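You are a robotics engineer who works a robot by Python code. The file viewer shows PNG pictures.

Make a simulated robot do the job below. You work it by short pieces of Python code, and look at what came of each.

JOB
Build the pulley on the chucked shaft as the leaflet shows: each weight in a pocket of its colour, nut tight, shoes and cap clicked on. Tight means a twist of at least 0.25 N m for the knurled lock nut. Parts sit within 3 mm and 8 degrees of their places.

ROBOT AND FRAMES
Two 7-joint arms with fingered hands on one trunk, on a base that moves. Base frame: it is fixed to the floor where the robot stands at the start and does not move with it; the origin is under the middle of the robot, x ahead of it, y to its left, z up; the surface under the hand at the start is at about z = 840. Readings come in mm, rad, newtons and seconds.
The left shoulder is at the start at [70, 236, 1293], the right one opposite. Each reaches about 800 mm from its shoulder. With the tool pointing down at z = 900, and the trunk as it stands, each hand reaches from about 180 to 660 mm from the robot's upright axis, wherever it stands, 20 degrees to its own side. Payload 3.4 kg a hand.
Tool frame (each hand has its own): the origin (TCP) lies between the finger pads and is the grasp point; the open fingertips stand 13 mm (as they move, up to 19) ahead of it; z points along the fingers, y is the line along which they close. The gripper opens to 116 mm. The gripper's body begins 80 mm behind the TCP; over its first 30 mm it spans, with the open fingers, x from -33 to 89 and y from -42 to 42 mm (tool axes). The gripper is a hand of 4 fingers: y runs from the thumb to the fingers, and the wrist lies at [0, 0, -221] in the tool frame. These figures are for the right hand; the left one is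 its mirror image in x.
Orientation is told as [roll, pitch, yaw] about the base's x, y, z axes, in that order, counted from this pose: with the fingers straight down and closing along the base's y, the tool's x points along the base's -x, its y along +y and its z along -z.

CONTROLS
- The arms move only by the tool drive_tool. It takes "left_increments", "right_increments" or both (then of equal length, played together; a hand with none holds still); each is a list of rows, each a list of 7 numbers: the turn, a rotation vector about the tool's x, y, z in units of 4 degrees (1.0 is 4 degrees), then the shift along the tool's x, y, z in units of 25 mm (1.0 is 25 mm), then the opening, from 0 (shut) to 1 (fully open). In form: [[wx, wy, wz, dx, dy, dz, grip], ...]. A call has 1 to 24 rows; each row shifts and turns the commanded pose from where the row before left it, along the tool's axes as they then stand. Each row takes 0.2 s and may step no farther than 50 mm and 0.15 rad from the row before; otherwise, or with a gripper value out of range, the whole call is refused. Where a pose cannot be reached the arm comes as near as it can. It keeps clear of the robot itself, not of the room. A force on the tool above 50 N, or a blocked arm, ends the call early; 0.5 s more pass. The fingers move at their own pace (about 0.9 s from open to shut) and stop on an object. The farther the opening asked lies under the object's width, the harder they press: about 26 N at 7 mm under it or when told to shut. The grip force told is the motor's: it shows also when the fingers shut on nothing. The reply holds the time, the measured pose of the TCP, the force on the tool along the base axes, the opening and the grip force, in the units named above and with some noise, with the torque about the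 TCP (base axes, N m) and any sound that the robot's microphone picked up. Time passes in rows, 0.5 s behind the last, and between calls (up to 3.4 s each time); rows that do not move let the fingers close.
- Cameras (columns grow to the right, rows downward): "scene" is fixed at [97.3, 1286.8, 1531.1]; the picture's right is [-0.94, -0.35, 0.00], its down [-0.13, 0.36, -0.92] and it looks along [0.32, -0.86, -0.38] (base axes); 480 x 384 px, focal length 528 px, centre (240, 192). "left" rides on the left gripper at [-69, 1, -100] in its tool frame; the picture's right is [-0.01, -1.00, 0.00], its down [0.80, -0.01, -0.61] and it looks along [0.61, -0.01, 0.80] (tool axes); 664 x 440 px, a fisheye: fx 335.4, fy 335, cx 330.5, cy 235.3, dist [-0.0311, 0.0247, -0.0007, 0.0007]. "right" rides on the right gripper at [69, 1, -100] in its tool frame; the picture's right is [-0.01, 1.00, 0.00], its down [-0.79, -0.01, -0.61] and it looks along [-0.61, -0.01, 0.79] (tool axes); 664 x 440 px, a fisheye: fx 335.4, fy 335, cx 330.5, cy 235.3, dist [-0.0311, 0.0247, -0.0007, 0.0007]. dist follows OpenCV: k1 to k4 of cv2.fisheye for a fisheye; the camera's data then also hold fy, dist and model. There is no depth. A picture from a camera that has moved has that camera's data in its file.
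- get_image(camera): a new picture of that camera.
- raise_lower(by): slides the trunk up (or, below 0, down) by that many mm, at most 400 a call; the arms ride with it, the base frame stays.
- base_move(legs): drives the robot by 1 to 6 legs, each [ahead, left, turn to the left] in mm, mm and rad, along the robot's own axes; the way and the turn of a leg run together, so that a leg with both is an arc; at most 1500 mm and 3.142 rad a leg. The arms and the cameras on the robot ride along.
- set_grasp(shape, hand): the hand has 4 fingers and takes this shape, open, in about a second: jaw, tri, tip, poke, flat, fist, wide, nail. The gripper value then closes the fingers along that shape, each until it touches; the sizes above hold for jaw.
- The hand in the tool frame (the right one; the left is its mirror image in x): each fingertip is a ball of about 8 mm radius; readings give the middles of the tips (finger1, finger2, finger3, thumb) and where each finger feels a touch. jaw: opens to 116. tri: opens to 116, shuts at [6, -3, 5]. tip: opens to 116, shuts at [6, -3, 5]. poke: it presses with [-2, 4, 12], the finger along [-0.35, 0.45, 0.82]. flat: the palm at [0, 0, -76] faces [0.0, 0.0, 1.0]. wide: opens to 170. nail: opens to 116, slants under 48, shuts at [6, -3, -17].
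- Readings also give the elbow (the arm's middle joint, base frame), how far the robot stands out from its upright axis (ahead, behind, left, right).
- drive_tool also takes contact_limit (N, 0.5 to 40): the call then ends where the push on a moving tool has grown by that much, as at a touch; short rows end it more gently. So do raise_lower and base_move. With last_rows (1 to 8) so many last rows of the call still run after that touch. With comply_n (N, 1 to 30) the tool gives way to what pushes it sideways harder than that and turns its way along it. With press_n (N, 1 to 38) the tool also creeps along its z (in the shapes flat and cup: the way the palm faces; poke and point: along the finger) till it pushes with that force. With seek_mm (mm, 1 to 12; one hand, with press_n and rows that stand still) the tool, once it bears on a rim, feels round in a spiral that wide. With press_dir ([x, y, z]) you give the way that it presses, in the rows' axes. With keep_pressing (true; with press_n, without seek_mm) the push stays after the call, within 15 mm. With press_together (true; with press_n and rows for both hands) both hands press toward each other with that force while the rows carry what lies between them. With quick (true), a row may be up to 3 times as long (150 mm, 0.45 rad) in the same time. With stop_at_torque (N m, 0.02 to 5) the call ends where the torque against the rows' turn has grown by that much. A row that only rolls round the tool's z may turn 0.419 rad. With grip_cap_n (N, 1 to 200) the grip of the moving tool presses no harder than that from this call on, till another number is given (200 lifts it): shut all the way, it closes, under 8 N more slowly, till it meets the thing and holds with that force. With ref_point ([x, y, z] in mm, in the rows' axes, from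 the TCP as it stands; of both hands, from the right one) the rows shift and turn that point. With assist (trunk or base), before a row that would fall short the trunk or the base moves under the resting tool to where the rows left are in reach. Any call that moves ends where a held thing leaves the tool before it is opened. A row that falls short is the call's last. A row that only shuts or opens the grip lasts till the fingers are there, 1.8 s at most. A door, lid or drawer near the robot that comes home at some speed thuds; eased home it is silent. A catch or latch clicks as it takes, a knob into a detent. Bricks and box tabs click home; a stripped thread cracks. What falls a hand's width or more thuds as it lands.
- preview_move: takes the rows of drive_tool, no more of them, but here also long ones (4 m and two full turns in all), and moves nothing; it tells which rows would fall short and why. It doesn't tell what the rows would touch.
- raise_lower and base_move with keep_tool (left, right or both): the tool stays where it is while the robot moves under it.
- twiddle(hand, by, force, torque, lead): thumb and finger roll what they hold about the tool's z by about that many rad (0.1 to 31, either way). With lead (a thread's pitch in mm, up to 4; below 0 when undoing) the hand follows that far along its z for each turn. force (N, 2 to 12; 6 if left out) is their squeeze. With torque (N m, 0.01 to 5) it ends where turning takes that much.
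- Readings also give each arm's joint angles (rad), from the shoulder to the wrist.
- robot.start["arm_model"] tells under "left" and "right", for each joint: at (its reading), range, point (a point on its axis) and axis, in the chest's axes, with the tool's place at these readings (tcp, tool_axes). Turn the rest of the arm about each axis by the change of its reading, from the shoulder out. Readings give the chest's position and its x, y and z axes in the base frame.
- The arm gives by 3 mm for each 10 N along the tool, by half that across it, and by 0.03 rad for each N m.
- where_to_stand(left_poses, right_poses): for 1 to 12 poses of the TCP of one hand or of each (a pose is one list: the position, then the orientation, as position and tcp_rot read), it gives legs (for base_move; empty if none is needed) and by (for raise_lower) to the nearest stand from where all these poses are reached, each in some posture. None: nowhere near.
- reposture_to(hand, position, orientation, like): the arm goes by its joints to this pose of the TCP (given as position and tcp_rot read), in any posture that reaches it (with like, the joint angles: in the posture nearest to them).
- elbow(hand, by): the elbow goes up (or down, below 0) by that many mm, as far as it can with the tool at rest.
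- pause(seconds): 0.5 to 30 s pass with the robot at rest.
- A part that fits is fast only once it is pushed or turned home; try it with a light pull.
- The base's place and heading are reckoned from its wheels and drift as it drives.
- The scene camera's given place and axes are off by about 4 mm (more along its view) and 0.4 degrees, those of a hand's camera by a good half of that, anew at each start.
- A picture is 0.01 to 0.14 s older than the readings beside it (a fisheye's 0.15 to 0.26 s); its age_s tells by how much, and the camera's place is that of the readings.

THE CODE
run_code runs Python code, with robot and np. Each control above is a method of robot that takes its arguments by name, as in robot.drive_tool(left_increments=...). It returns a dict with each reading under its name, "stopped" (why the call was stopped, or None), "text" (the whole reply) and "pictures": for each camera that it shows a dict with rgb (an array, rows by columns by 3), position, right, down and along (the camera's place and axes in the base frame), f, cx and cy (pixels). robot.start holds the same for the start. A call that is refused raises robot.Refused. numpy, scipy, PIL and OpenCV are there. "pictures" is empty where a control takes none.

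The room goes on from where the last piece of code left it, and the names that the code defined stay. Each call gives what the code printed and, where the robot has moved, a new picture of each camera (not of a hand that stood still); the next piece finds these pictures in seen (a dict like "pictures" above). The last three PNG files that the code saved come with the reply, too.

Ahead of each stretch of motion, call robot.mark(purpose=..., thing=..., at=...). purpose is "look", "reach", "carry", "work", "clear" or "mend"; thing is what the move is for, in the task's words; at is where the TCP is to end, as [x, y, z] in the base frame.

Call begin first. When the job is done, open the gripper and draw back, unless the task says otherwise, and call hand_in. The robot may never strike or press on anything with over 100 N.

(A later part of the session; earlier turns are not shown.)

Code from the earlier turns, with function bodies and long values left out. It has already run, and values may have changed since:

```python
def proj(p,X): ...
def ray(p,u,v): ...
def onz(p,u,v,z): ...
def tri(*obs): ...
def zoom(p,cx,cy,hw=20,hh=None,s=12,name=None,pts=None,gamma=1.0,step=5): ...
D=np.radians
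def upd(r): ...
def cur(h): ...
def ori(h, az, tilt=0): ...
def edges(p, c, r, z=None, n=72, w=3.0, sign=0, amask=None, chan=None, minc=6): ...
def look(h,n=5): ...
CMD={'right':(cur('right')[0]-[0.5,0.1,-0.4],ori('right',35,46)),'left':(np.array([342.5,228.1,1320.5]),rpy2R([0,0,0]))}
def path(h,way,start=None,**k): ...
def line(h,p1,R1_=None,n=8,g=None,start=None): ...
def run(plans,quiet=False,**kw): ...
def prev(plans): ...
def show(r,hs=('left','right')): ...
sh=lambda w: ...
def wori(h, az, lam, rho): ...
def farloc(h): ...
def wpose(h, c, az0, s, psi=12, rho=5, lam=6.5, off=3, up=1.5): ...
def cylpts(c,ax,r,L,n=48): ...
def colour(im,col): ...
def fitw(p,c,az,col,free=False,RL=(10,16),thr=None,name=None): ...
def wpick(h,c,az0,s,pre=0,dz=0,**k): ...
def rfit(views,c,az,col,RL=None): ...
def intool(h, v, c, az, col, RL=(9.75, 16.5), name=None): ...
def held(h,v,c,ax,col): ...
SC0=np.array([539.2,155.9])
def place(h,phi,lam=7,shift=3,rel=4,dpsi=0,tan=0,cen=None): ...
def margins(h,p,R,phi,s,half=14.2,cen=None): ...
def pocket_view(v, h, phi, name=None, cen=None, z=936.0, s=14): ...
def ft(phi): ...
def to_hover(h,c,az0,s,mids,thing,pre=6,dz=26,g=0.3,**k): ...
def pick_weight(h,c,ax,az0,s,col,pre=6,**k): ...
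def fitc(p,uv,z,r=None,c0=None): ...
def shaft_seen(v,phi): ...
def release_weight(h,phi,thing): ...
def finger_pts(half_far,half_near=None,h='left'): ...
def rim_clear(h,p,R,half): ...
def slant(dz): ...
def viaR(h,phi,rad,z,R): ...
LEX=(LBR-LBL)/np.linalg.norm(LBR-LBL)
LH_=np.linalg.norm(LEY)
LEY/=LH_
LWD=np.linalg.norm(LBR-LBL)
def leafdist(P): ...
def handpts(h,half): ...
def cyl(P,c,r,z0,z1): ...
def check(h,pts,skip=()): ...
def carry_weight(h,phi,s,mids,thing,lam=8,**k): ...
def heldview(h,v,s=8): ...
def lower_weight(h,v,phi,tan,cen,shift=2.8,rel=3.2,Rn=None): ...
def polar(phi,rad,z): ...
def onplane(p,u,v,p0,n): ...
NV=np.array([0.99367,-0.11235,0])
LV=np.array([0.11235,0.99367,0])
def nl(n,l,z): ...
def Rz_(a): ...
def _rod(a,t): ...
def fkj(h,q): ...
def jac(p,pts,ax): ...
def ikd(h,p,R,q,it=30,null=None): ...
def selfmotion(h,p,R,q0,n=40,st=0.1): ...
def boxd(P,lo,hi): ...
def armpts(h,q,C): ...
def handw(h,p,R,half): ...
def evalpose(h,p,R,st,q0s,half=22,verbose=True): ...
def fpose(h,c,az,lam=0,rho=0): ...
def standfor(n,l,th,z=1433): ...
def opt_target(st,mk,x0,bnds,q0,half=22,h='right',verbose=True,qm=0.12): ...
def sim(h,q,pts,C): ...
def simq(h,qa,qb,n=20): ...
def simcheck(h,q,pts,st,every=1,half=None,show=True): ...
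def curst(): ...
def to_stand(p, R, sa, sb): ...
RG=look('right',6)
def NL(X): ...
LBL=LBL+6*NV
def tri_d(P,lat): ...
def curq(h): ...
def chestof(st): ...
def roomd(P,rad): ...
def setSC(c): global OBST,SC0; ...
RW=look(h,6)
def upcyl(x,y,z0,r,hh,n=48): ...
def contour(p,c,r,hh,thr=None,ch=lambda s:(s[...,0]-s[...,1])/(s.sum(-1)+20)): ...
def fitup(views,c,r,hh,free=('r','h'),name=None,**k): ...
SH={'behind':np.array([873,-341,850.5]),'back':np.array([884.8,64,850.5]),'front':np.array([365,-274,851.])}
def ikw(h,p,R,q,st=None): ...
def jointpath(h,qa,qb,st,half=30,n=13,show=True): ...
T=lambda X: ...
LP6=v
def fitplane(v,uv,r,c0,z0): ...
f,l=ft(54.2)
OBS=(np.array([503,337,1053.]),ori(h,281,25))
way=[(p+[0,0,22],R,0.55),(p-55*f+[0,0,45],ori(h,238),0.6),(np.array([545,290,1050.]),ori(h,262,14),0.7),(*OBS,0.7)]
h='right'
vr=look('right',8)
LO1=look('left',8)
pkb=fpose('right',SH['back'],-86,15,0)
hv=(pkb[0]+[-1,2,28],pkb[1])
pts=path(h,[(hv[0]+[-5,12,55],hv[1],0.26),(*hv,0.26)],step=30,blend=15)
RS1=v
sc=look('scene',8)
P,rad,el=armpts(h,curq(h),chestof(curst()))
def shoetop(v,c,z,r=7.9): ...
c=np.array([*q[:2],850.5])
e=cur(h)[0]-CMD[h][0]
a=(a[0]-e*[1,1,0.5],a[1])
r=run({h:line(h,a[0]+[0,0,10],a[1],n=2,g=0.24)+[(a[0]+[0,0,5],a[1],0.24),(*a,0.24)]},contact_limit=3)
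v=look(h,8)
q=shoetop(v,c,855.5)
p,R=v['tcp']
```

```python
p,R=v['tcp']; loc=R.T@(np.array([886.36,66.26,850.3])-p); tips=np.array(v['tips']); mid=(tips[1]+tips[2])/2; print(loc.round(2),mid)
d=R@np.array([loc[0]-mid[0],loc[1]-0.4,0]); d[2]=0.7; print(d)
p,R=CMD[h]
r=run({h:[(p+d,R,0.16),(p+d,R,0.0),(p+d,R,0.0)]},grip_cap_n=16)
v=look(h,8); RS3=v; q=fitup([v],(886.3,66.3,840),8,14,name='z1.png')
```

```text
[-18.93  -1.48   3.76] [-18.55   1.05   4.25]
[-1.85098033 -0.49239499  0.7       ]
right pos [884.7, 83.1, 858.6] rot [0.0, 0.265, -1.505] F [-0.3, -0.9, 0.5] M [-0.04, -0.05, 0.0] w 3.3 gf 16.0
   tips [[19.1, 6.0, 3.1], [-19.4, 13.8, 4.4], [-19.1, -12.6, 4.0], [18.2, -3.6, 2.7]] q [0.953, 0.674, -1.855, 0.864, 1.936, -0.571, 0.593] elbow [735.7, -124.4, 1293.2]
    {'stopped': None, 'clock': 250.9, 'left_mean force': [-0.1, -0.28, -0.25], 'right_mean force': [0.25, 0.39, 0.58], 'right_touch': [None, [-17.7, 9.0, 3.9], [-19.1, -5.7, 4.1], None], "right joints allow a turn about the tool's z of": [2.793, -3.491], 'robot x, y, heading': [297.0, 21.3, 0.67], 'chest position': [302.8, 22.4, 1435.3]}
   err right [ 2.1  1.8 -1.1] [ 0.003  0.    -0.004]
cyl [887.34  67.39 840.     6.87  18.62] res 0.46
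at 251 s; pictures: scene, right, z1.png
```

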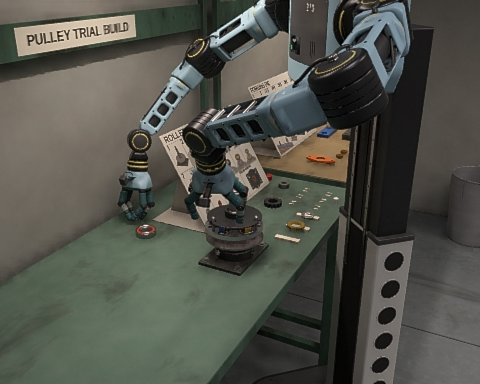

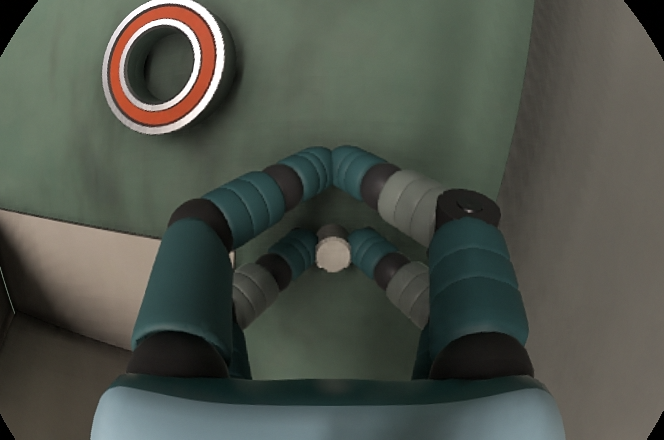

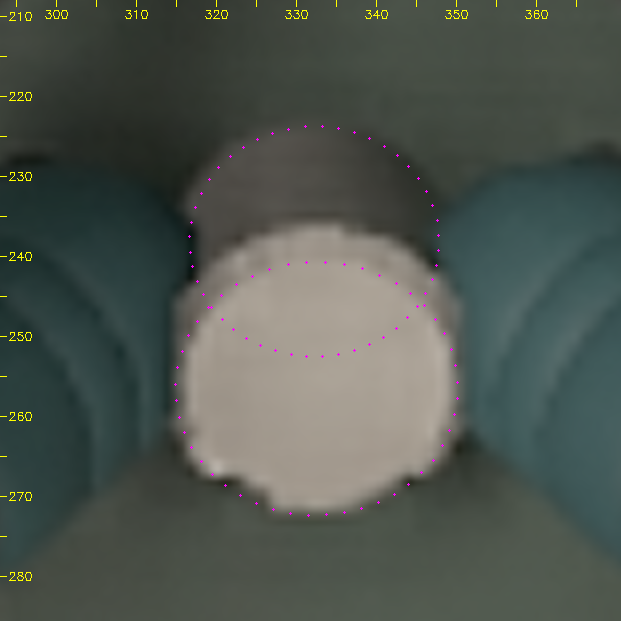

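```python
p,R=RS3['tcp']; zt=854-0.3
top=onz(RS3,332.7,254.6,zt); SHO={'right':(R.T@(top-[0,0,14]-p),R.T@np.array([0,0,1.]))}; print(SHO)
zoom(LO1,332,205,75,35,7,'z1.png',gamma=0.6,step=10)
print(tri((LP6,333,38),(RW,235.5,211)), tri((LP6,333,38),(LO1,384.5,211)))
```

```text
{'right': (array([-21.55722316,   1.6954239 ,  13.73336074]), array([ 0.26190927,  0.        , -0.9650925 ]))}
(array([572.94479397, 208.52984509, 960.78080702]), [0.98, 0.98]) (array([573.82067951, 208.127927  , 964.72471042]), [0.93, 0.93])
at 251 s; pictures: z1.png
```

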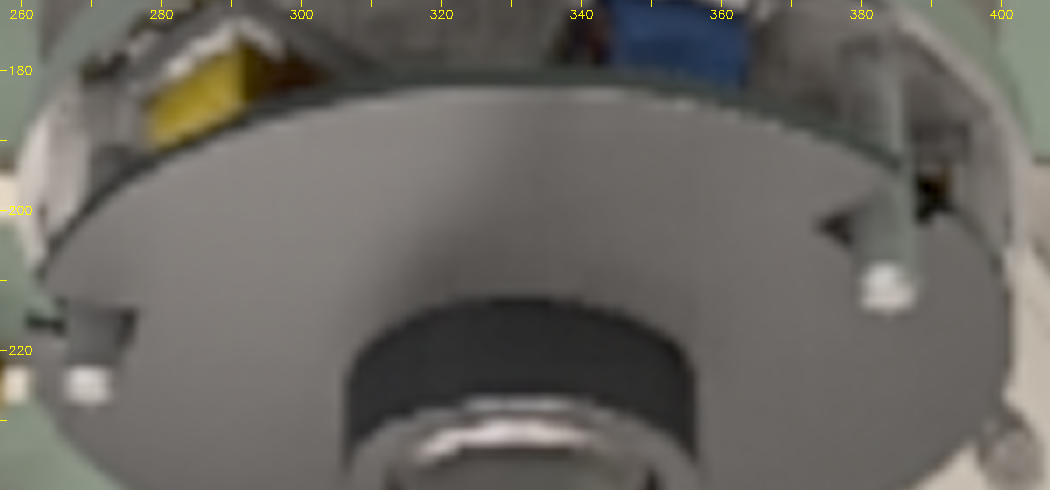

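```python
def shoepose(h,xy,z,az):
    b,a=SHO[h]; zt=np.array([0,0,1.]); xt=np.array([-1.,0,0]) if h=='right' else np.array([1.,0,0]); xt=xt-a*(xt@a); xt/=np.linalg.norm(xt)
    fw=np.array([np.cos(D(az)),np.sin(D(az)),0]); R=np.stack([fw,np.cross(zt,fw),zt],1)@np.stack([xt,np.cross(a,xt),a],1).T
    return np.array([*xy,z])-R@b,R
h='right'; p,R=CMD[h]; PIN1=np.array([575.0,209.0]); hv=shoepose(h,PIN1,990,-125.8); print(hv[0])
way=[(p+[-2,4,50],R),(nl(860,215,1000),ori(h,-100,-14)),(nl(790,245,1040),ori(h,-110,-14)),(nl(660,275,1040),ori(h,-122,-15)),(hv[0]+[8,10,14],hv[1]),hv]
pts=path(h,way,step=32,blend=18); qs=simcheck(h,curq(h),pts,curst(),half=14)
Lh=handw('left',*CMD['left'],49)[0]; print('gap to left hand',min(np.linalg.norm(handw(h,p_,R_,14)[0][:,None]-Lh,axis=2).min() for p_,R_,_ in pts[-6:]))
robot.mark(purpose='carry',thing='white shoe',at=list(shoepose(h,PIN1,957,-125.8)[0]))
r=run({h:pts}); v=look(h,8); vl=look('left',8); RS4=v
zoom(v,332,230,50,55,8,'z1.png',gamma=0.6,step=10); u=proj(vl,np.array([*PIN1,980.])); zoom(vl,u[0],u[1],45,45,9,'z2.png',gamma=0.6,step=10)
```

```text
[ 583.69074936  223.94839139 1008.9       ]
17 {'Aleaf': (17, 0), 'Awall': (27, 0), 'Hleaf': (21, 4), 'Hwall': (23, 0), 'Hshaft': (25, 16), 'lim': (0, 13), 'err': (-3, 14)} q end [ 1.05  0.44 -1.81  1.96  0.68 -1.32  3.  ] el [ 731.  -55. 1302.]
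gap to left hand 67.19844270581025
right pos [584.2, 225.3, 1007.5] rot [0.002, 0.264, -2.196] F [0.0, 0.2, 0.0] M [-0.02, -0.02, 0.01] w 3.6 gf 15.9
   tips [[19.1, 6.0, 3.1], [-19.4, 13.8, 4.4], [-18.4, -10.6, 3.5], [18.2, -3.6, 2.7]] q [0.969, 0.456, -1.724, 1.963, 0.641, -1.367, 2.946] elbow [724.5, -63.4, 1286.0]
    {'stopped': None, 'clock': 255.6, 'right_touch': [None, [-19.7, 9.2, 3.9], [-19.0, -5.7, 3.9], None], "right joints allow a turn about the tool's z of": [1.222, -6.283], 'robot x, y, heading': [297.1, 21.3, 0.67], 'chest position': [299.8, 23.4, 1433.1]}
   err right [ 0.5  1.4 -1.4] [-0.002 -0.001 -0.001]
at 256 s; pictures: scene, right, z1.png, z2.png
```

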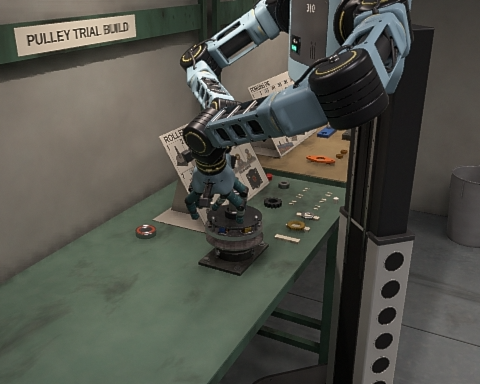

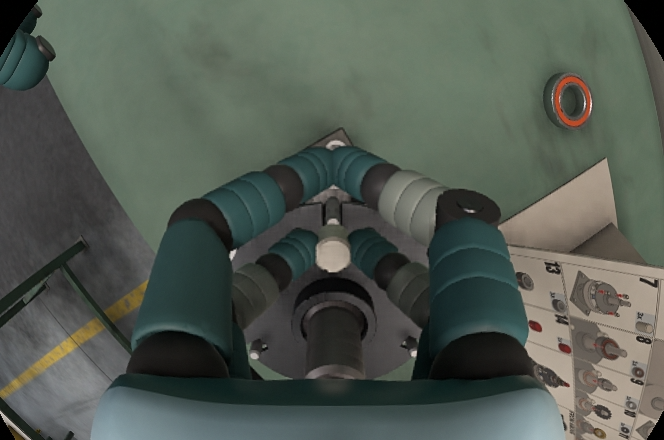

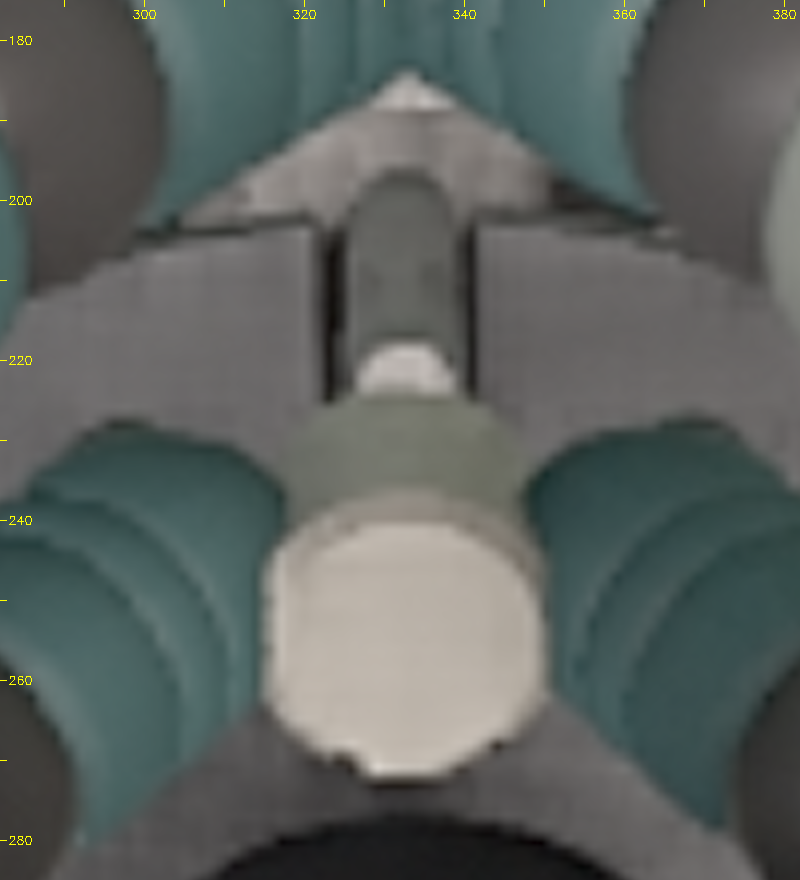

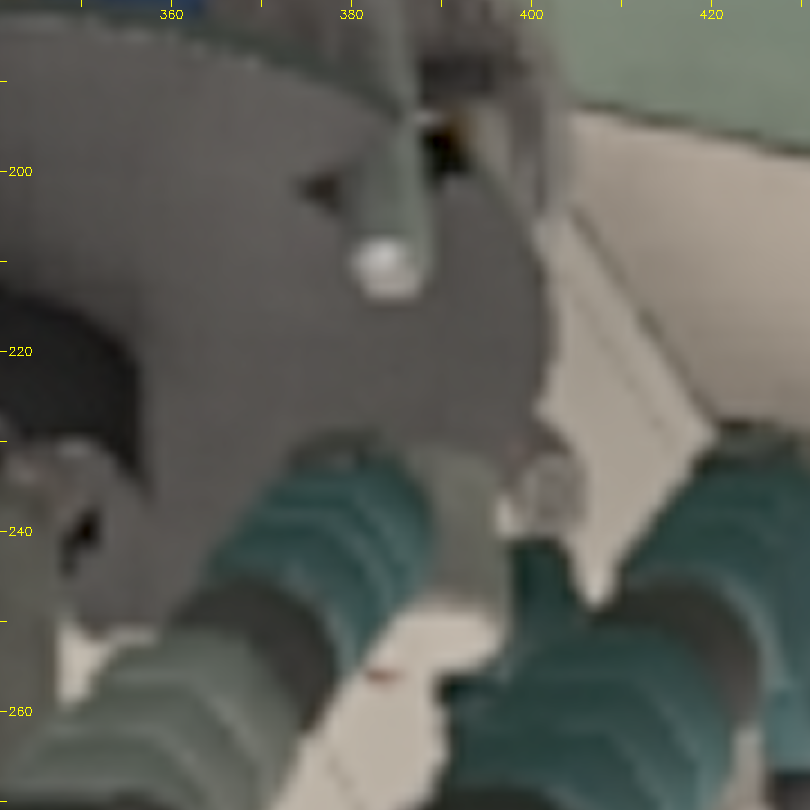

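```python
def shoe_world(h,v): p,R=v['tcp']; return p+R@SHO[h][0],R@SHO[h][1]
def latoff(v,uvA,uvB,dist,rA=0):
    # sideways offset (to the picture's right) of upright A against upright B, from their azimuths
    a=ray(v,*uvA)[:2]; b=ray(v,*uvB)[:2]; a/=np.linalg.norm(a); b/=np.linalg.norm(b); rt=v['right'][:2]-b*(v['right'][:2]@b); rt/=np.linalg.norm(rt); return a@rt*dist-rA,rt
sb,sa=shoe_world(h,v); print('shoe',sb.round(2),sa.round(3)); f,l=ft(54.2)
for z in(964,966,968):
    pn=onz(v,332.6,223.4,z); print(z,pn.round(2),'to go inward %.2f left %.2f'%((pn-sb)@f,(pn-sb)@l))
dist=np.linalg.norm(vl['position'][:2]-PIN1); o,rt=latoff(vl,(396.8,243),(384.3,208),dist,8); print(o,rt,'inward to go',-o/(rt@f[:2]))
print('heights left view: pin',onplane(vl,384,210.8,np.array([*PIN1,0]),np.array([-rt[1],rt[0],0]))[2],'shoe bottom near edge',onplane(vl,389,230,np.array([*PIN1,0])+8*np.r_[(vl['position'][:2]-PIN1)/dist,0],np.array([-rt[1],rt[0],0]))[2])
u=edges(v,(*SC0,957),67.7,w=2.5,amask=lambda a:6<abs((a-54+180)%360-180)<16,minc=2); print(len(u))
pins=[onz(v,*u_,966) for u_ in[(332.6,223.4),(254.3,355),(413.3,353)]]; m=np.mean(pins,0); print(m,[np.linalg.norm(x-m).round(2) for x in pins])
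zoom(v,333,345,95,25,5,'z1.png',gamma=0.6,step=10)
```

```text
shoe [575.51 210.32 988.62] [-0.001  0.002  1.   ]
964 [575.29 209.49 964.  ] to go inward 0.81 left 0.30
966 [575.71 210.1  966.  ] to go inward 0.07 left 0.28
968 [576.13 210.71 968.  ] to go inward -0.67 left 0.27
-0.3264658954039623 [0.92680226 0.3755497 ] inward to go -0.3855585828454045
heights left view: pin 964.6883823322662 shoe bottom near edge 988.077568774316
0
[540.82642864 161.30784485 966.        ] [np.float64(59.98), np.float64(59.68), np.float64(59.78)]
at 256 s; pictures: z1.png
```

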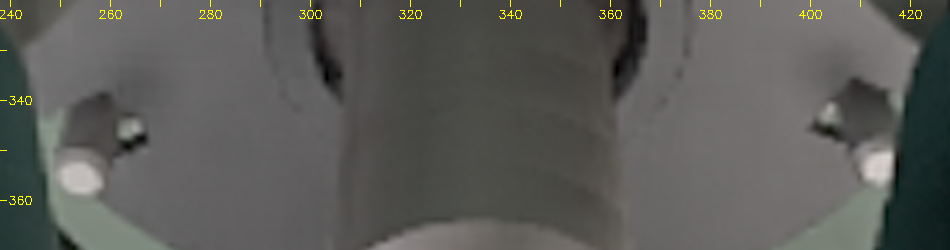

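```python
p,R=CMD[h]; p1=p-0.15*f+0.25*l
pts=line(h,p1+[0,0,-18],n=2); pts+=line(h,p1+[0,0,-34.5],n=8,start=pts[-1][:2])
r=run({h:pts},contact_limit=3); v=look(h,6); vl=look('left',6); print('shoe',shoe_world(h,v)[0].round(1))
zoom(v,332,230,50,55,8,'z1.png',gamma=0.6,step=10); u=proj(vl,np.array([*PIN1,970.])); zoom(vl,u[0],u[1],35,35,11,'z2.png',gamma=0.6,step=10)
```

```text
right pos [584.9, 224.7, 975.4] rot [0.002, 0.264, -2.196] F [-2.3, -1.4, -1.7] M [-0.02, -0.01, -0.04] w 3.6 gf 16.8
   tips [[19.1, 6.0, 3.1], [-19.4, 13.8, 4.4], [-18.4, -10.6, 3.5], [18.2, -3.6, 2.7]] q [0.642, 0.445, -1.473, 1.869, 0.44, -1.407, 2.731] elbow [681.1, -97.1, 1231.3]
    {'stopped': "stopped in row 10 (right hand): the force on the tool changed by as much as was asked; the commanded pose now lies on the row's line, as far along as the tool got", 'clock': 259.0, 'right_touch': [None, [-18.3, 8.5, 3.9], [-18.5, -6.0, 3.9], None], "right joints allow a turn about the tool's z of": [1.222, -6.283], 'robot x, y, heading': [297.0, 21.3, 0.67], 'chest position': [299.7, 23.2, 1435.6], 'heard': 'snap'}
   err right [0.9 0.8 0. ] [-0.002 -0.001 -0.001]
shoe [576.2 209.7 956.5]
at 259 s; pictures: scene, right, z1.png, z2.png
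```

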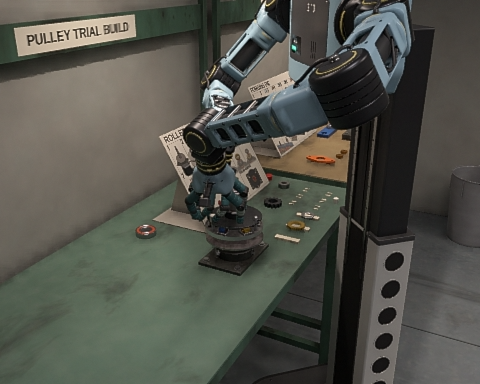

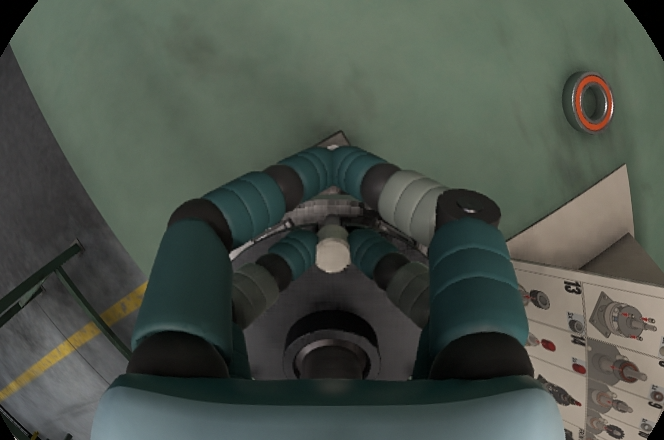

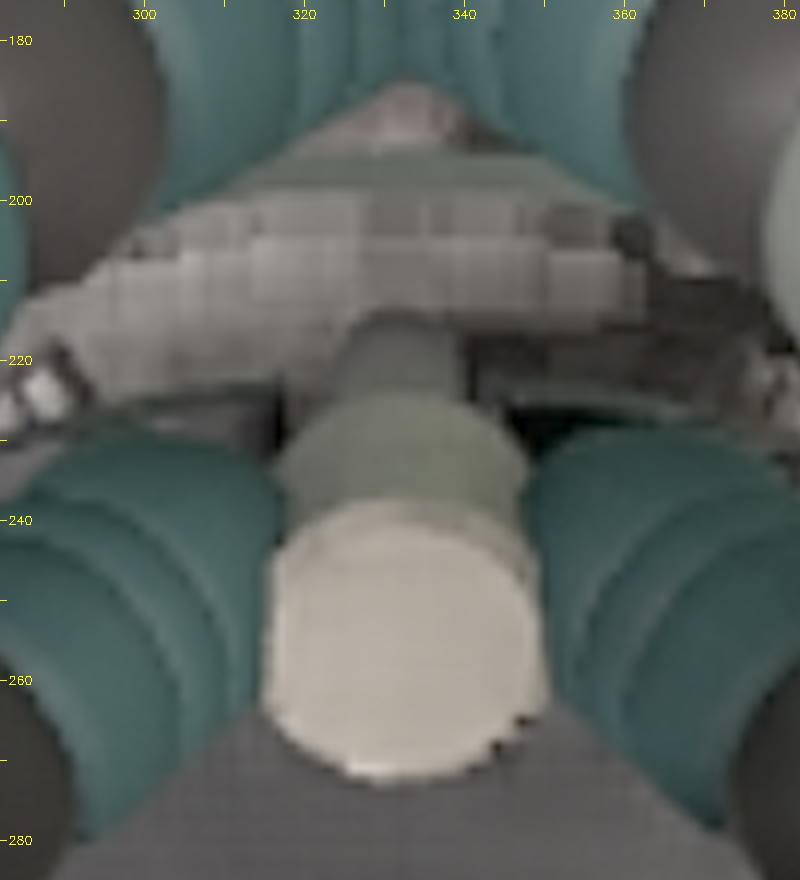

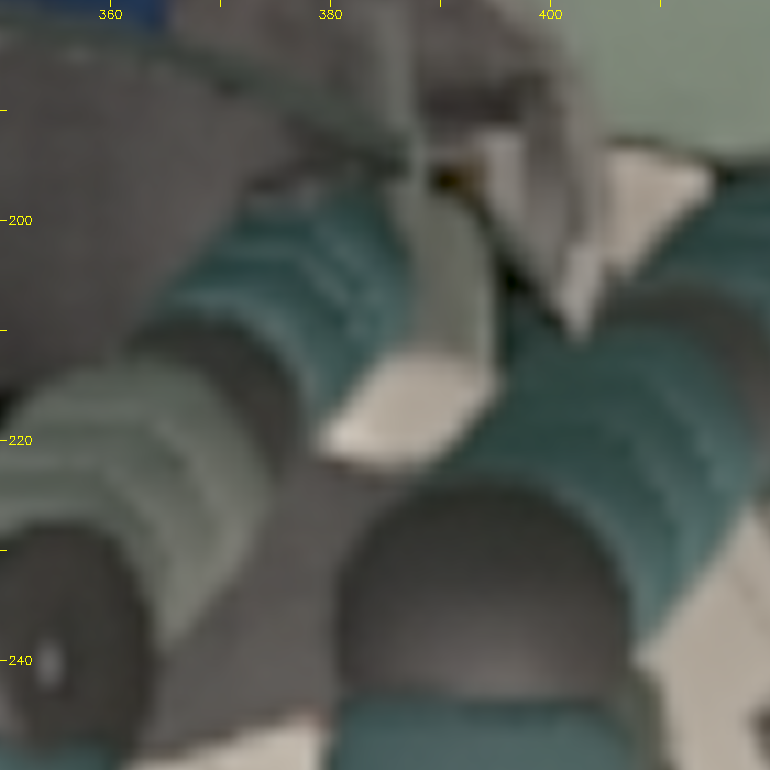

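```python
p,R=CMD[h]
robot.mark(purpose='work',thing='white shoe',at=list(p+[0,0,1.2]))
r=run({h:[(p+[0,0,1.2],R,0.0)]*3}); print(r['text'][:0])
vl=look('left',6); u=proj(vl,np.array([*PIN1,970.])); zoom(vl,u[0],u[1],35,35,11,'z2.png',gamma=0.6,step=10)
```

```text
right pos [585.1, 224.8, 977.5] rot [0.003, 0.262, -2.197] F [-2.5, -3.1, -4.2] M [0.04, -0.01, -0.02] w 3.6 gf 15.8
   tips [[19.1, 6.0, 3.1], [-19.4, 13.8, 4.4], [-18.4, -10.6, 3.5], [18.2, -3.6, 2.7]] q [0.644, 0.447, -1.471, 1.876, 0.442, -1.414, 2.733] elbow [681.1, -97.1, 1231.3]
    {'stopped': None, 'clock': 259.8, 'left_mean force': [0.25, -0.24, 0.37], 'right_mean force': [-2.29, -2.32, -3.81], 'right_touch': [None, [-18.0, 9.9, 4.3], [-18.1, -5.7, 4.5], None], "right joints allow a turn about the tool's z of": [1.222, -6.283], 'robot x, y, heading': [297.1, 21.3, 0.67], 'chest position': [300.0, 22.8, 1435.7]}
   err right [1.1 0.9 0.9] [-0.004 -0.001 -0.002]
at 260 s; pictures: scene, z2.png
```

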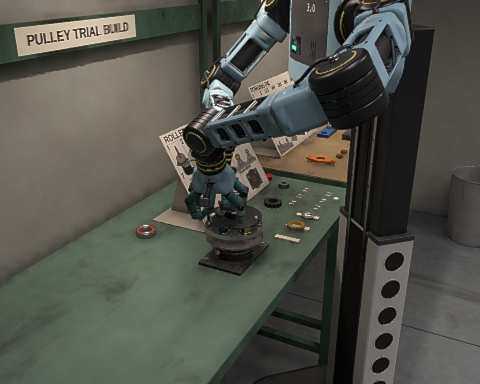

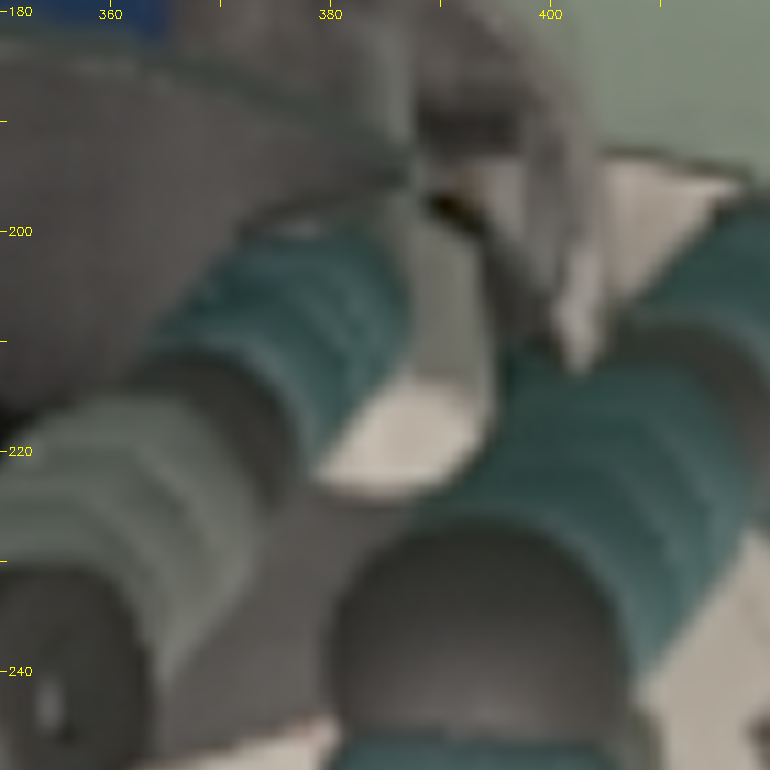

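```python
robot.mark(purpose='clear',thing='white shoe',at=list(p+[0,0,45]))
p1=p+0.6*f+[0,0,-0.3]
r=run({h:[(p1,R,0.0),(p1,R,0.2),(p1+[0,0,20],R,0.24),(p1-10*f+[0,0,45],R,0.24)]})
v=look(h,6); vl=look('left',8); u=proj(vl,np.array([*PIN1,960.])); zoom(vl,u[0]-40,u[1],85,45,6,'z2.png',gamma=0.6,step=10)
```

```text
right pos [590.3, 232.2, 1021.4] rot [0.006, 0.262, -2.195] F [0.9, -0.1, -0.6] M [-0.04, 0.01, -0.01] w 26.1 gf 0.1
   tips [[19.5, 21.9, 5.4], [-18.6, 21.7, 5.4], [-19.4, -22.2, 4.6], [18.1, -21.8, 5.1]] q [0.688, 0.445, -1.403, 1.963, 0.508, -1.525, 2.714] elbow [689.8, -87.3, 1240.5]
    {'stopped': None, 'clock': 262.4, "right joints allow a turn about the tool's z of": [1.047, -6.283], 'robot x, y, heading': [297.1, 21.3, 0.67], 'chest position': [300.1, 23.4, 1435.8]}
   err right [0.8 0.7 1.3] [-0.006 -0.003 -0.001]
at 262 s; pictures: scene, right, z2.png
```

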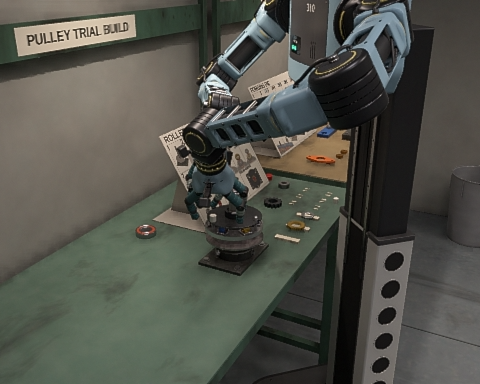

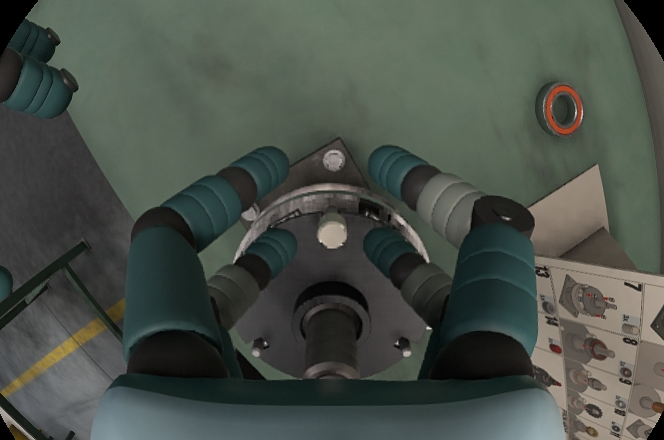

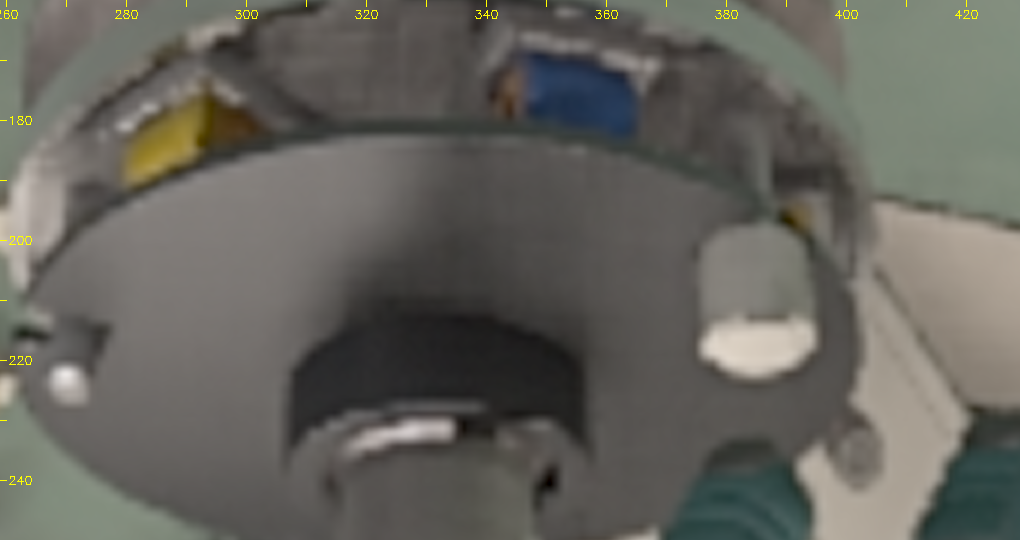

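```python
LO2=vl; st=curst()
SH['behind']=np.array([873,-341,850.3]); print(NL(SH['behind']))
for b in([(-20,40),(1,15),(-2,2)],[(9.9,10.1),(1,15),(-2,2)]):
    sc,z=opt_target(st,lambda x:fpose('right',SH['behind'],*x),[10,2,0],b,q_behind,qm=0.2,half=20)
pks=fpose(h,SH['behind'],6,4,0); print(NL(pks[0]))
way=[(nl(640,265,1065),ori(h,-120,-12),0.24),(nl(760,150,1150),ori(h,-90,-4),0.24),(nl(810,-40,1155),ori(h,-35,0),0.24),(nl(845,-235,1150),ori(h,25,0),0.24),(nl(868,-258,1105),ori(h,40,0),0.24),(nl(872,-256,985),ori(h,38,0),0.24),(nl(882,-248,925),ori(h,18,-2),0.24),(pks[0]+[0,0,28],pks[1],0.24),(*pks,0.24)]
pts=path(h,way,step=35,blend=18); qs=simcheck(h,curq(h),pts,st)
for i in range(0,len(pts),3): print(i,np.round(NL(pts[i][0])),qs[i].round(2),armpts(h,qs[i],chestof(st))[2].round(),round(roomd(*armpts(h,qs[i],chestof(st))[:2])['leaf']))
```

```text
(np.float64(905.8), np.float64(-240.8), np.float64(850.3))
   True clear 11 x [20.  1.  2.] q [ 0.62  1.21 -1.98  0.84  2.55 -0.49 -2.14] el [ 702. -277. 1332.] {'leaf': 16, 'wall': 15} {'gus': 30, 'wall': 11}
   True clear 11 x [10.  1.  2.] q [ 0.65  1.21 -2.02  0.84  2.56 -0.49 -1.97] el [ 703. -275. 1333.] {'leaf': 16, 'wall': 15} {'gus': 28, 'wall': 11, 'post': 34}
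(np.float64(887.6), np.float64(-244.8), np.float64(856.1))
36 {'Aleaf': (23, 35), 'Awall': (1, 34), 'Arail': (19, 26), 'Hleaf': (14, 31), 'Hgus': (31, 35), 'Hwall': (-3, 34), 'Hpost': (32, 35), 'Hrail': (15, 26), 'lim': (18, 35), 'err': (0, 35)} q end [ 0.64  1.16 -2.04  0.72  2.68 -0.61 -1.99] el [ 704. -266. 1322.]
0 [ 576.  290. 1029.] [ 0.7   0.5  -1.38  1.99  0.56 -1.51  2.67] [ 698. -100. 1246.] 99
3 [ 656.  249. 1077.] [ 0.8   0.79 -1.25  2.11  0.86 -1.48  2.34] [ 733. -160. 1295.] 128
6 [ 723.  185. 1124.] [ 0.89  1.09 -1.14  2.17  1.18 -1.47  1.84] [ 740. -226. 1351.] 181
9 [ 769.  116. 1151.] [ 0.91  1.36 -1.09  2.19  1.38 -1.45  1.3 ] [ 720. -282. 1397.] 217
12 [ 789.   40. 1153.] [ 0.86  1.66 -1.11  2.24  1.48 -1.32  0.72] [ 679. -330. 1444.] 218
15 [ 809.  -36. 1155.] [ 0.84  1.91 -1.18  2.24  1.56 -1.19  0.1 ] [ 633. -357. 1488.] 221
18 [ 822. -108. 1153.] [ 0.85  2.1  -1.3   2.17  1.66 -1.08 -0.55] [ 593. -368. 1516.] 220
21 [ 835. -180. 1151.] [ 0.89  2.2  -1.43  2.05  1.75 -1.03 -1.22] [ 566. -373. 1526.] 220
24 [ 853. -243. 1134.] [ 0.95  2.19 -1.56  1.85  1.8  -1.   -1.84] [ 563. -377. 1514.] 207
27 [ 870. -257. 1048.] [ 0.98  1.96 -1.79  1.62  1.82 -0.81 -2.05] [ 611. -370. 1474.] 131
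30 [ 876. -252.  959.] [ 0.97  1.67 -2.01  1.36  2.   -0.6  -1.97] [ 665. -341. 1426.] 65
33 [ 887. -245.  888.] [ 0.81  1.32 -2.1   0.96  2.49 -0.58 -1.88] [ 705. -289. 1362.] 43
at 262 s; pictures: none, as the robot has not moved
```

```python
pks=fpose(h,SH['behind'],8,0,0)
way=[(nl(640,265,1065),ori(h,-120,-12),0.24),(nl(760,150,1150),ori(h,-90,-4),0.24),(nl(810,-40,1155),ori(h,-35,0),0.24),(nl(845,-235,1150),ori(h,25,0),0.24),(nl(868,-260,1105),ori(h,42,0),0.24),(nl(874,-258,985),ori(h,40,0),0.24),(nl(882,-250,930),ori(h,20,0),0.24),(pks[0]+[-2,0,32],pks[1],0.24)]
pts=path(h,way,step=35,blend=18); qs=simcheck(h,curq(h),pts+[(*pks,0.24)],st)
robot.mark(purpose='reach',thing='white shoe',at=list(pks[0]))
r=run({h:pts[:24]}); print(qs[23].round(2)); qs2=simcheck(h,curq(h),pts[24:]+[(*pks,0.24)],curst())
```

```text
37 {'Aleaf': (15, 36), 'Awall': (17, 36), 'Arail': (19, 26), 'Hleaf': (14, 32), 'Hgus': (28, 36), 'Hwall': (13, 36), 'Hpost': (32, 36), 'Hrail': (15, 26), 'lim': (14, 36), 'err': (-1, 36)} q end [ 0.66  1.21 -2.06  0.83  2.72 -0.49 -2.06] el [ 703. -275. 1332.]
right pos [814.0, -312.8, 1151.9] rot [-0.002, -0.001, 0.347] F [-0.5, 0.0, -0.5] M [0.02, -0.01, -0.01] w 26.1 gf 0.0
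   tips [[19.5, 21.9, 5.4], [-18.6, 21.7, 5.4], [-19.4, -22.2, 4.6], [18.1, -21.8, 5.1]] q [0.932, 2.234, -1.489, 1.96, 1.787, -1.03, -1.564] elbow [554.1, -376.6, 1524.3]
    {'stopped': None, 'clock': 267.8, "right joints allow a turn about the tool's z of": [5.236, -1.396], 'robot x, y, heading': [297.1, 21.3, 0.67], 'chest position': [300.7, 20.6, 1433.6]}
   err right [ 1.8 -1.   1.5] [-0.002 -0.002 -0.001]
[ 0.92  2.23 -1.49  1.95  1.79 -1.02 -1.57]
13 {'Aleaf': (15, 12), 'Awall': (17, 12), 'Arail': (19, 2), 'Hleaf': (14, 8), 'Hgus': (28, 12), 'Hwall': (13, 12), 'Hpost': (32, 12), 'Hrail': (15, 2), 'lim': (15, 12), 'err': (-1, 12)} q end [ 0.67  1.22 -2.07  0.84  2.71 -0.48 -2.06] el [ 703. -277. 1333.]
at 268 s; pictures: scene, right
```

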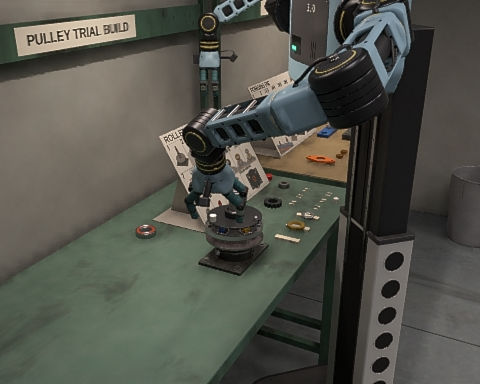

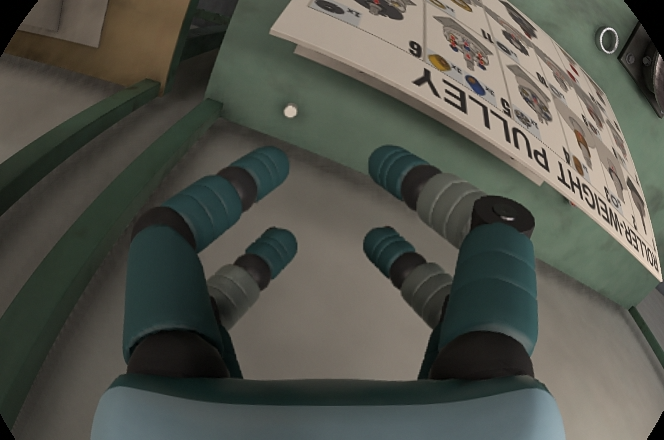

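```python
v=look(h,6); RS5=v; X,e=tri((v,269.5,33),(RG,328,319)); print('corner',NL(X),e, NL(LBL+LEX*LWD+LEY*LH_))
q=shoetop(v,(873,-341),854); print(NL(np.array([*q[:2],854])))
if abs(X@NV-792)<8 and X@LV>-280:
    r=run({h:pts[24:]}); v=look(h,8); RS6=v; q=shoetop(v,q,854); q=fitup([v],(*q[:2],840),8,14,free=(),name='z1.png')
```

```text
corner (np.float64(796.2), np.float64(-270.5), np.float64(1102.7)) [0.64, 0.64] (np.float64(791.9), np.float64(-270.8), np.float64(1108.0))
top 854 [ 872.   -343.35    7.53] 0.18
(np.float64(905.1), np.float64(-243.2), np.float64(854.0))
right pos [853.5, -342.6, 889.0] rot [0.003, -0.001, 0.138] F [-0.6, -0.2, 0.3] M [-0.03, -0.01, 0.0] w 26.1 gf 0.0
   tips [[19.5, 21.9, 5.4], [-18.6, 21.7, 5.4], [-19.4, -22.2, 4.6], [18.1, -21.8, 5.1]] q [0.773, 1.379, -2.049, 1.056, 2.443, -0.475, -1.876] elbow [696.4, -301.1, 1373.3]
    {'stopped': None, 'clock': 271.4, "right joints allow a turn about the tool's z of": [5.061, -1.222], 'robot x, y, heading': [297.1, 21.3, 0.67], 'chest position': [301.3, 21.0, 1435.2]}
   err right [1.3 1.  2.2] [ 0.003 -0.001 -0.002]
top 854 [ 869.85 -340.33    7.85] 0.23
cyl [ 870.2  -340.49  840.      8.     14.  ] res 0.22
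at 271 s; pictures: scene, right, z1.png
```

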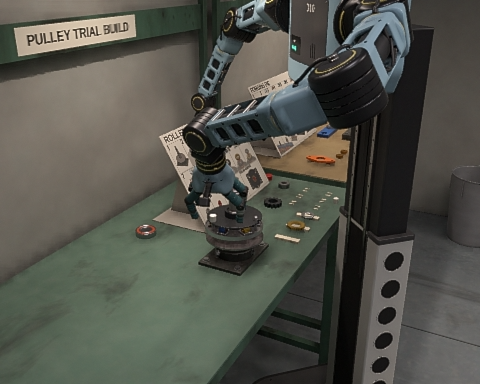

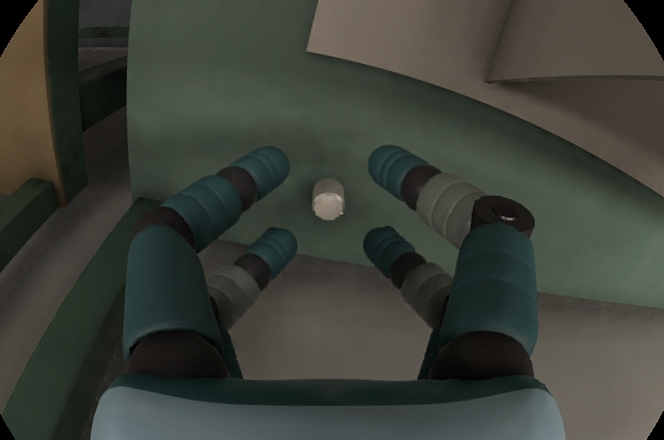

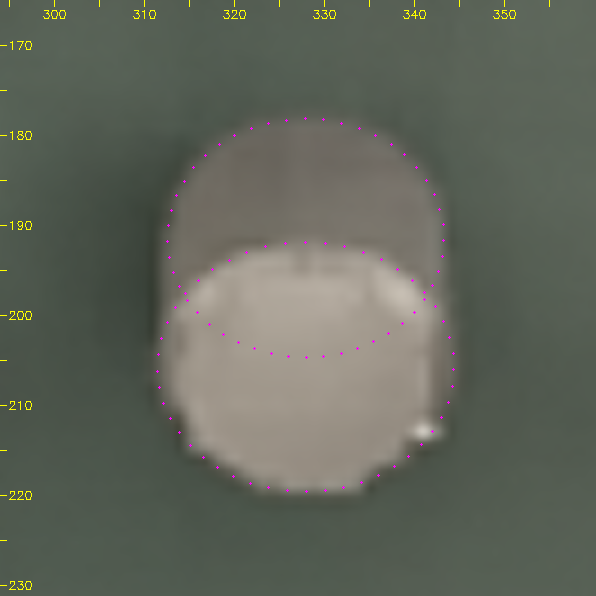

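```python
def pick_shoe(h,c,az,lam,ztip=850.8,loc=np.array([-18.9,1.3,4.2])):
    R=wori(h,az,lam,0); e=cur(h)[0]-CMD[h][0]; a=np.array([*c[:2],ztip])-R@loc-e*[1,1,0.6]
    r=run({h:line(h,a+[0,0,10],R,n=2,g=0.22)+[(a+[0,0,5],R,0.22),(a,R,0.22)]},contact_limit=3,quiet=True); print(r['stopped'],r.get(h+'_touch'))
    v=look(h,8); q=fitup([v],(*c[:2],840),8,14,free=()); fitup([v],(*c[:2],840),8,14,free=('z',)); p,Rm=v['tcp']; d=np.array([*q[:2],ztip])-(p+Rm@loc); print('to go',d.round(2))
    if np.linalg.norm(d)>5: raise Exception('off')
    if r.get(h+'_touch') and any(t is not None for t in r[h+'_touch']): d[2]=max(d[2],0.5)
    p,R=CMD[h]; r=run({h:[(p+d,R,0.16),(p+d,R,0.0),(p+d,R,0.0)]},grip_cap_n=16)
    v2=look(h,8); p,Rm=v2['tcp']; b=Rm.T@(np.array([*q[:2],840])-p); b[1]=1.5; SHO[h]=(b,Rm.T@np.array([0,0,1.])); print(SHO[h])
    P=proj(v2,upcyl(*(p+Rm@b),8,14)); zoom(v2,332,245,40,40,9,'z1.png',pts=P,gamma=0.6); return v2
RS7=pick_shoe(h,q,8,0)
```

```text
None None
cyl [ 872.32 -340.71  840.      8.     14.  ] res 0.21
cyl [ 871.79 -340.78  840.67    8.     14.  ] res 0.17
to go [-0.13 -1.01 -0.72]
right pos [852.9, -345.3, 854.5] rot [0.003, -0.001, 0.138] F [-0.5, 0.9, -0.3] M [-0.03, 0.02, 0.0] w 2.5 gf 16.1
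   tips [[19.5, 6.5, 3.8], [-19.2, 12.2, 2.3], [-18.5, -14.2, 4.8], [17.2, -4.6, 4.0]] q [0.541, 1.243, -1.861, 0.855, 2.569, -0.496, -2.0] elbow [695.8, -283.1, 1332.4]
    {'stopped': None, 'clock': 275.7, 'left_mean force': [-0.14, -0.23, 0.02], 'right_mean force': [0.24, 0.12, 0.33], 'right_touch': [None, [-19.3, 7.3, 3.7], [-17.9, -9.3, 3.8], None], "right joints allow a turn about the tool's z of": [5.061, -1.047], 'robot x, y, heading': [297.1, 21.3, 0.67], 'chest position': [301.4, 21.1, 1435.2]}
   err right [2.7 1.2 1.5] [ 0.003 -0.001 -0.002]
(array([-19.84827221,   1.5       ,  14.52541676]), array([-0.001     ,  0.00299999, -0.999995  ]))
at 276 s; pictures: scene, right, z1.png
```

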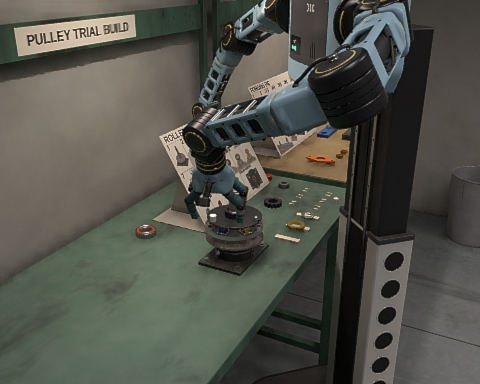

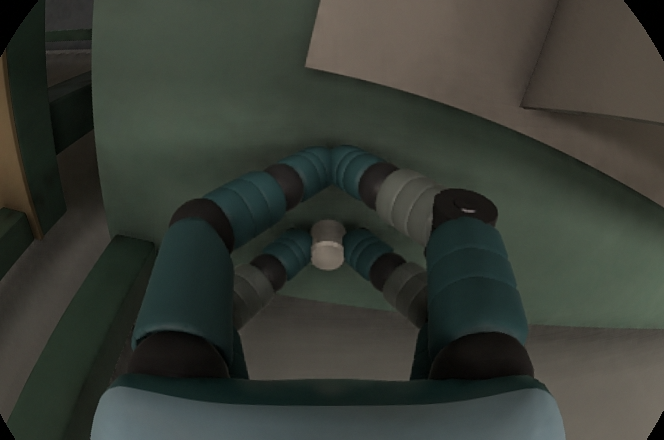

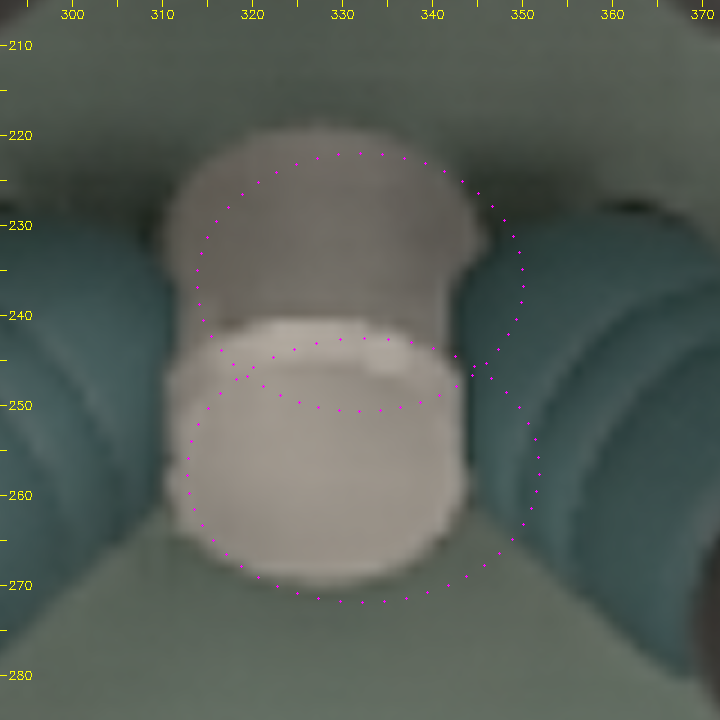

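```python
SHO[h]=(np.array([-18.5,-0.45,14.5]),SHO[h][1]); p,Rm=RS7['tcp']; zoom(RS7,332,245,40,40,9,'z1.png',pts=proj(RS7,upcyl(*(p+Rm@SHO[h][0]),8,14)),gamma=0.6)
print(pins); PIN2=np.array([481.0,166.0]); hv=shoepose(h,PIN2,988,-5.8); p,R=CMD[h]
way=[(p+[-1,0,35],R),(nl(882,-250,930),ori(h,20,0)),(nl(874,-258,985),ori(h,40,0)),(nl(868,-260,1110),ori(h,42,0)),(nl(845,-215,1152),ori(h,35,0)),(nl(785,-10,1152),ori(h,20,0)),(nl(680,140,1135),ori(h,8,0)),(nl(540,205,1100),ori(h,-2,0)),(hv[0]+[-8,0,88],hv[1]),(hv[0]+[-3,0,25],hv[1]),hv]
pts=path(h,way,step=38,blend=18); qs=simcheck(h,curq(h),pts,curst(),half=14)
for i in range(0,len(pts),3): print(i,np.round(NL(pts[i][0])),qs[i].round(2),armpts(h,qs[i],chestof(st))[2].round())
r0=prev({h:pts[:24]})
```

```text
[array([575.70530213, 210.10136571, 966.        ]), array([481.42046156, 167.03341448, 966.        ]), array([565.35352224, 106.78875437, 966.        ])]
32 {'Aleaf': (22, 0), 'Awall': (21, 0), 'Arail': (19, 8), 'Hleaf': (15, 3), 'Hgus': (34, 0), 'Hwall': (17, 0), 'Hpost': (35, 0), 'Hrail': (15, 8), 'Hshaft': (25, 26), 'lim': (8, 27), 'err': (0, 31)} q end [ 0.6   0.3  -1.56  2.    0.6  -1.68  0.83] el [ 653.  -70. 1213.]
0 [ 883. -249.  873.] [ 0.61  1.32 -1.91  0.97  2.48 -0.48 -1.92] [ 697. -295. 1354.]
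3 [ 879. -253.  950.] [ 0.82  1.63 -1.91  1.32  2.08 -0.56 -1.98] [ 672. -336. 1422.]
6 [ 872. -259. 1031.] [ 0.87  1.91 -1.76  1.57  1.89 -0.74 -2.11] [ 625. -364. 1473.]
9 [ 856. -237. 1131.] [ 0.87  2.17 -1.52  1.84  1.84 -0.96 -1.97] [ 573. -372. 1521.]
12 [ 823. -138. 1152.] [ 0.79  2.17 -1.32  2.15  1.72 -1.   -1.42] [ 580. -366. 1533.]
15 [ 791.  -31. 1152.] [ 0.73  1.94 -1.1   2.3   1.56 -1.15 -0.84] [ 633. -354. 1499.]
18 [ 733.   64. 1144.] [ 0.71  1.55 -0.99  2.39  1.36 -1.4  -0.29] [ 695. -316. 1423.]
21 [ 663.  148. 1131.] [ 0.75  1.06 -1.05  2.36  1.16 -1.68  0.15] [ 732. -227. 1332.]
24 [ 564.  194. 1106.] [ 0.73  0.67 -1.22  2.32  0.94 -1.82  0.56] [ 719. -137. 1270.]
27 [ 456.  215. 1093.] [ 0.67  0.31 -1.4   2.22  0.77 -1.92  0.87] [ 670.  -58. 1228.]
30 [ 440.  219. 1014.] [ 0.6   0.3  -1.54  2.03  0.62 -1.72  0.84] [ 654.  -67. 1214.]
every row is in reach
right fingertips at the last pose, as now bent (base frame): [[596.0, 116.0, 1112.0], [633.0, 123.0, 1113.0], [634.0, 97.0, 1112.0], [597.0, 106.0, 1112.0]]
at 276 s; pictures: scene, z1.png
```

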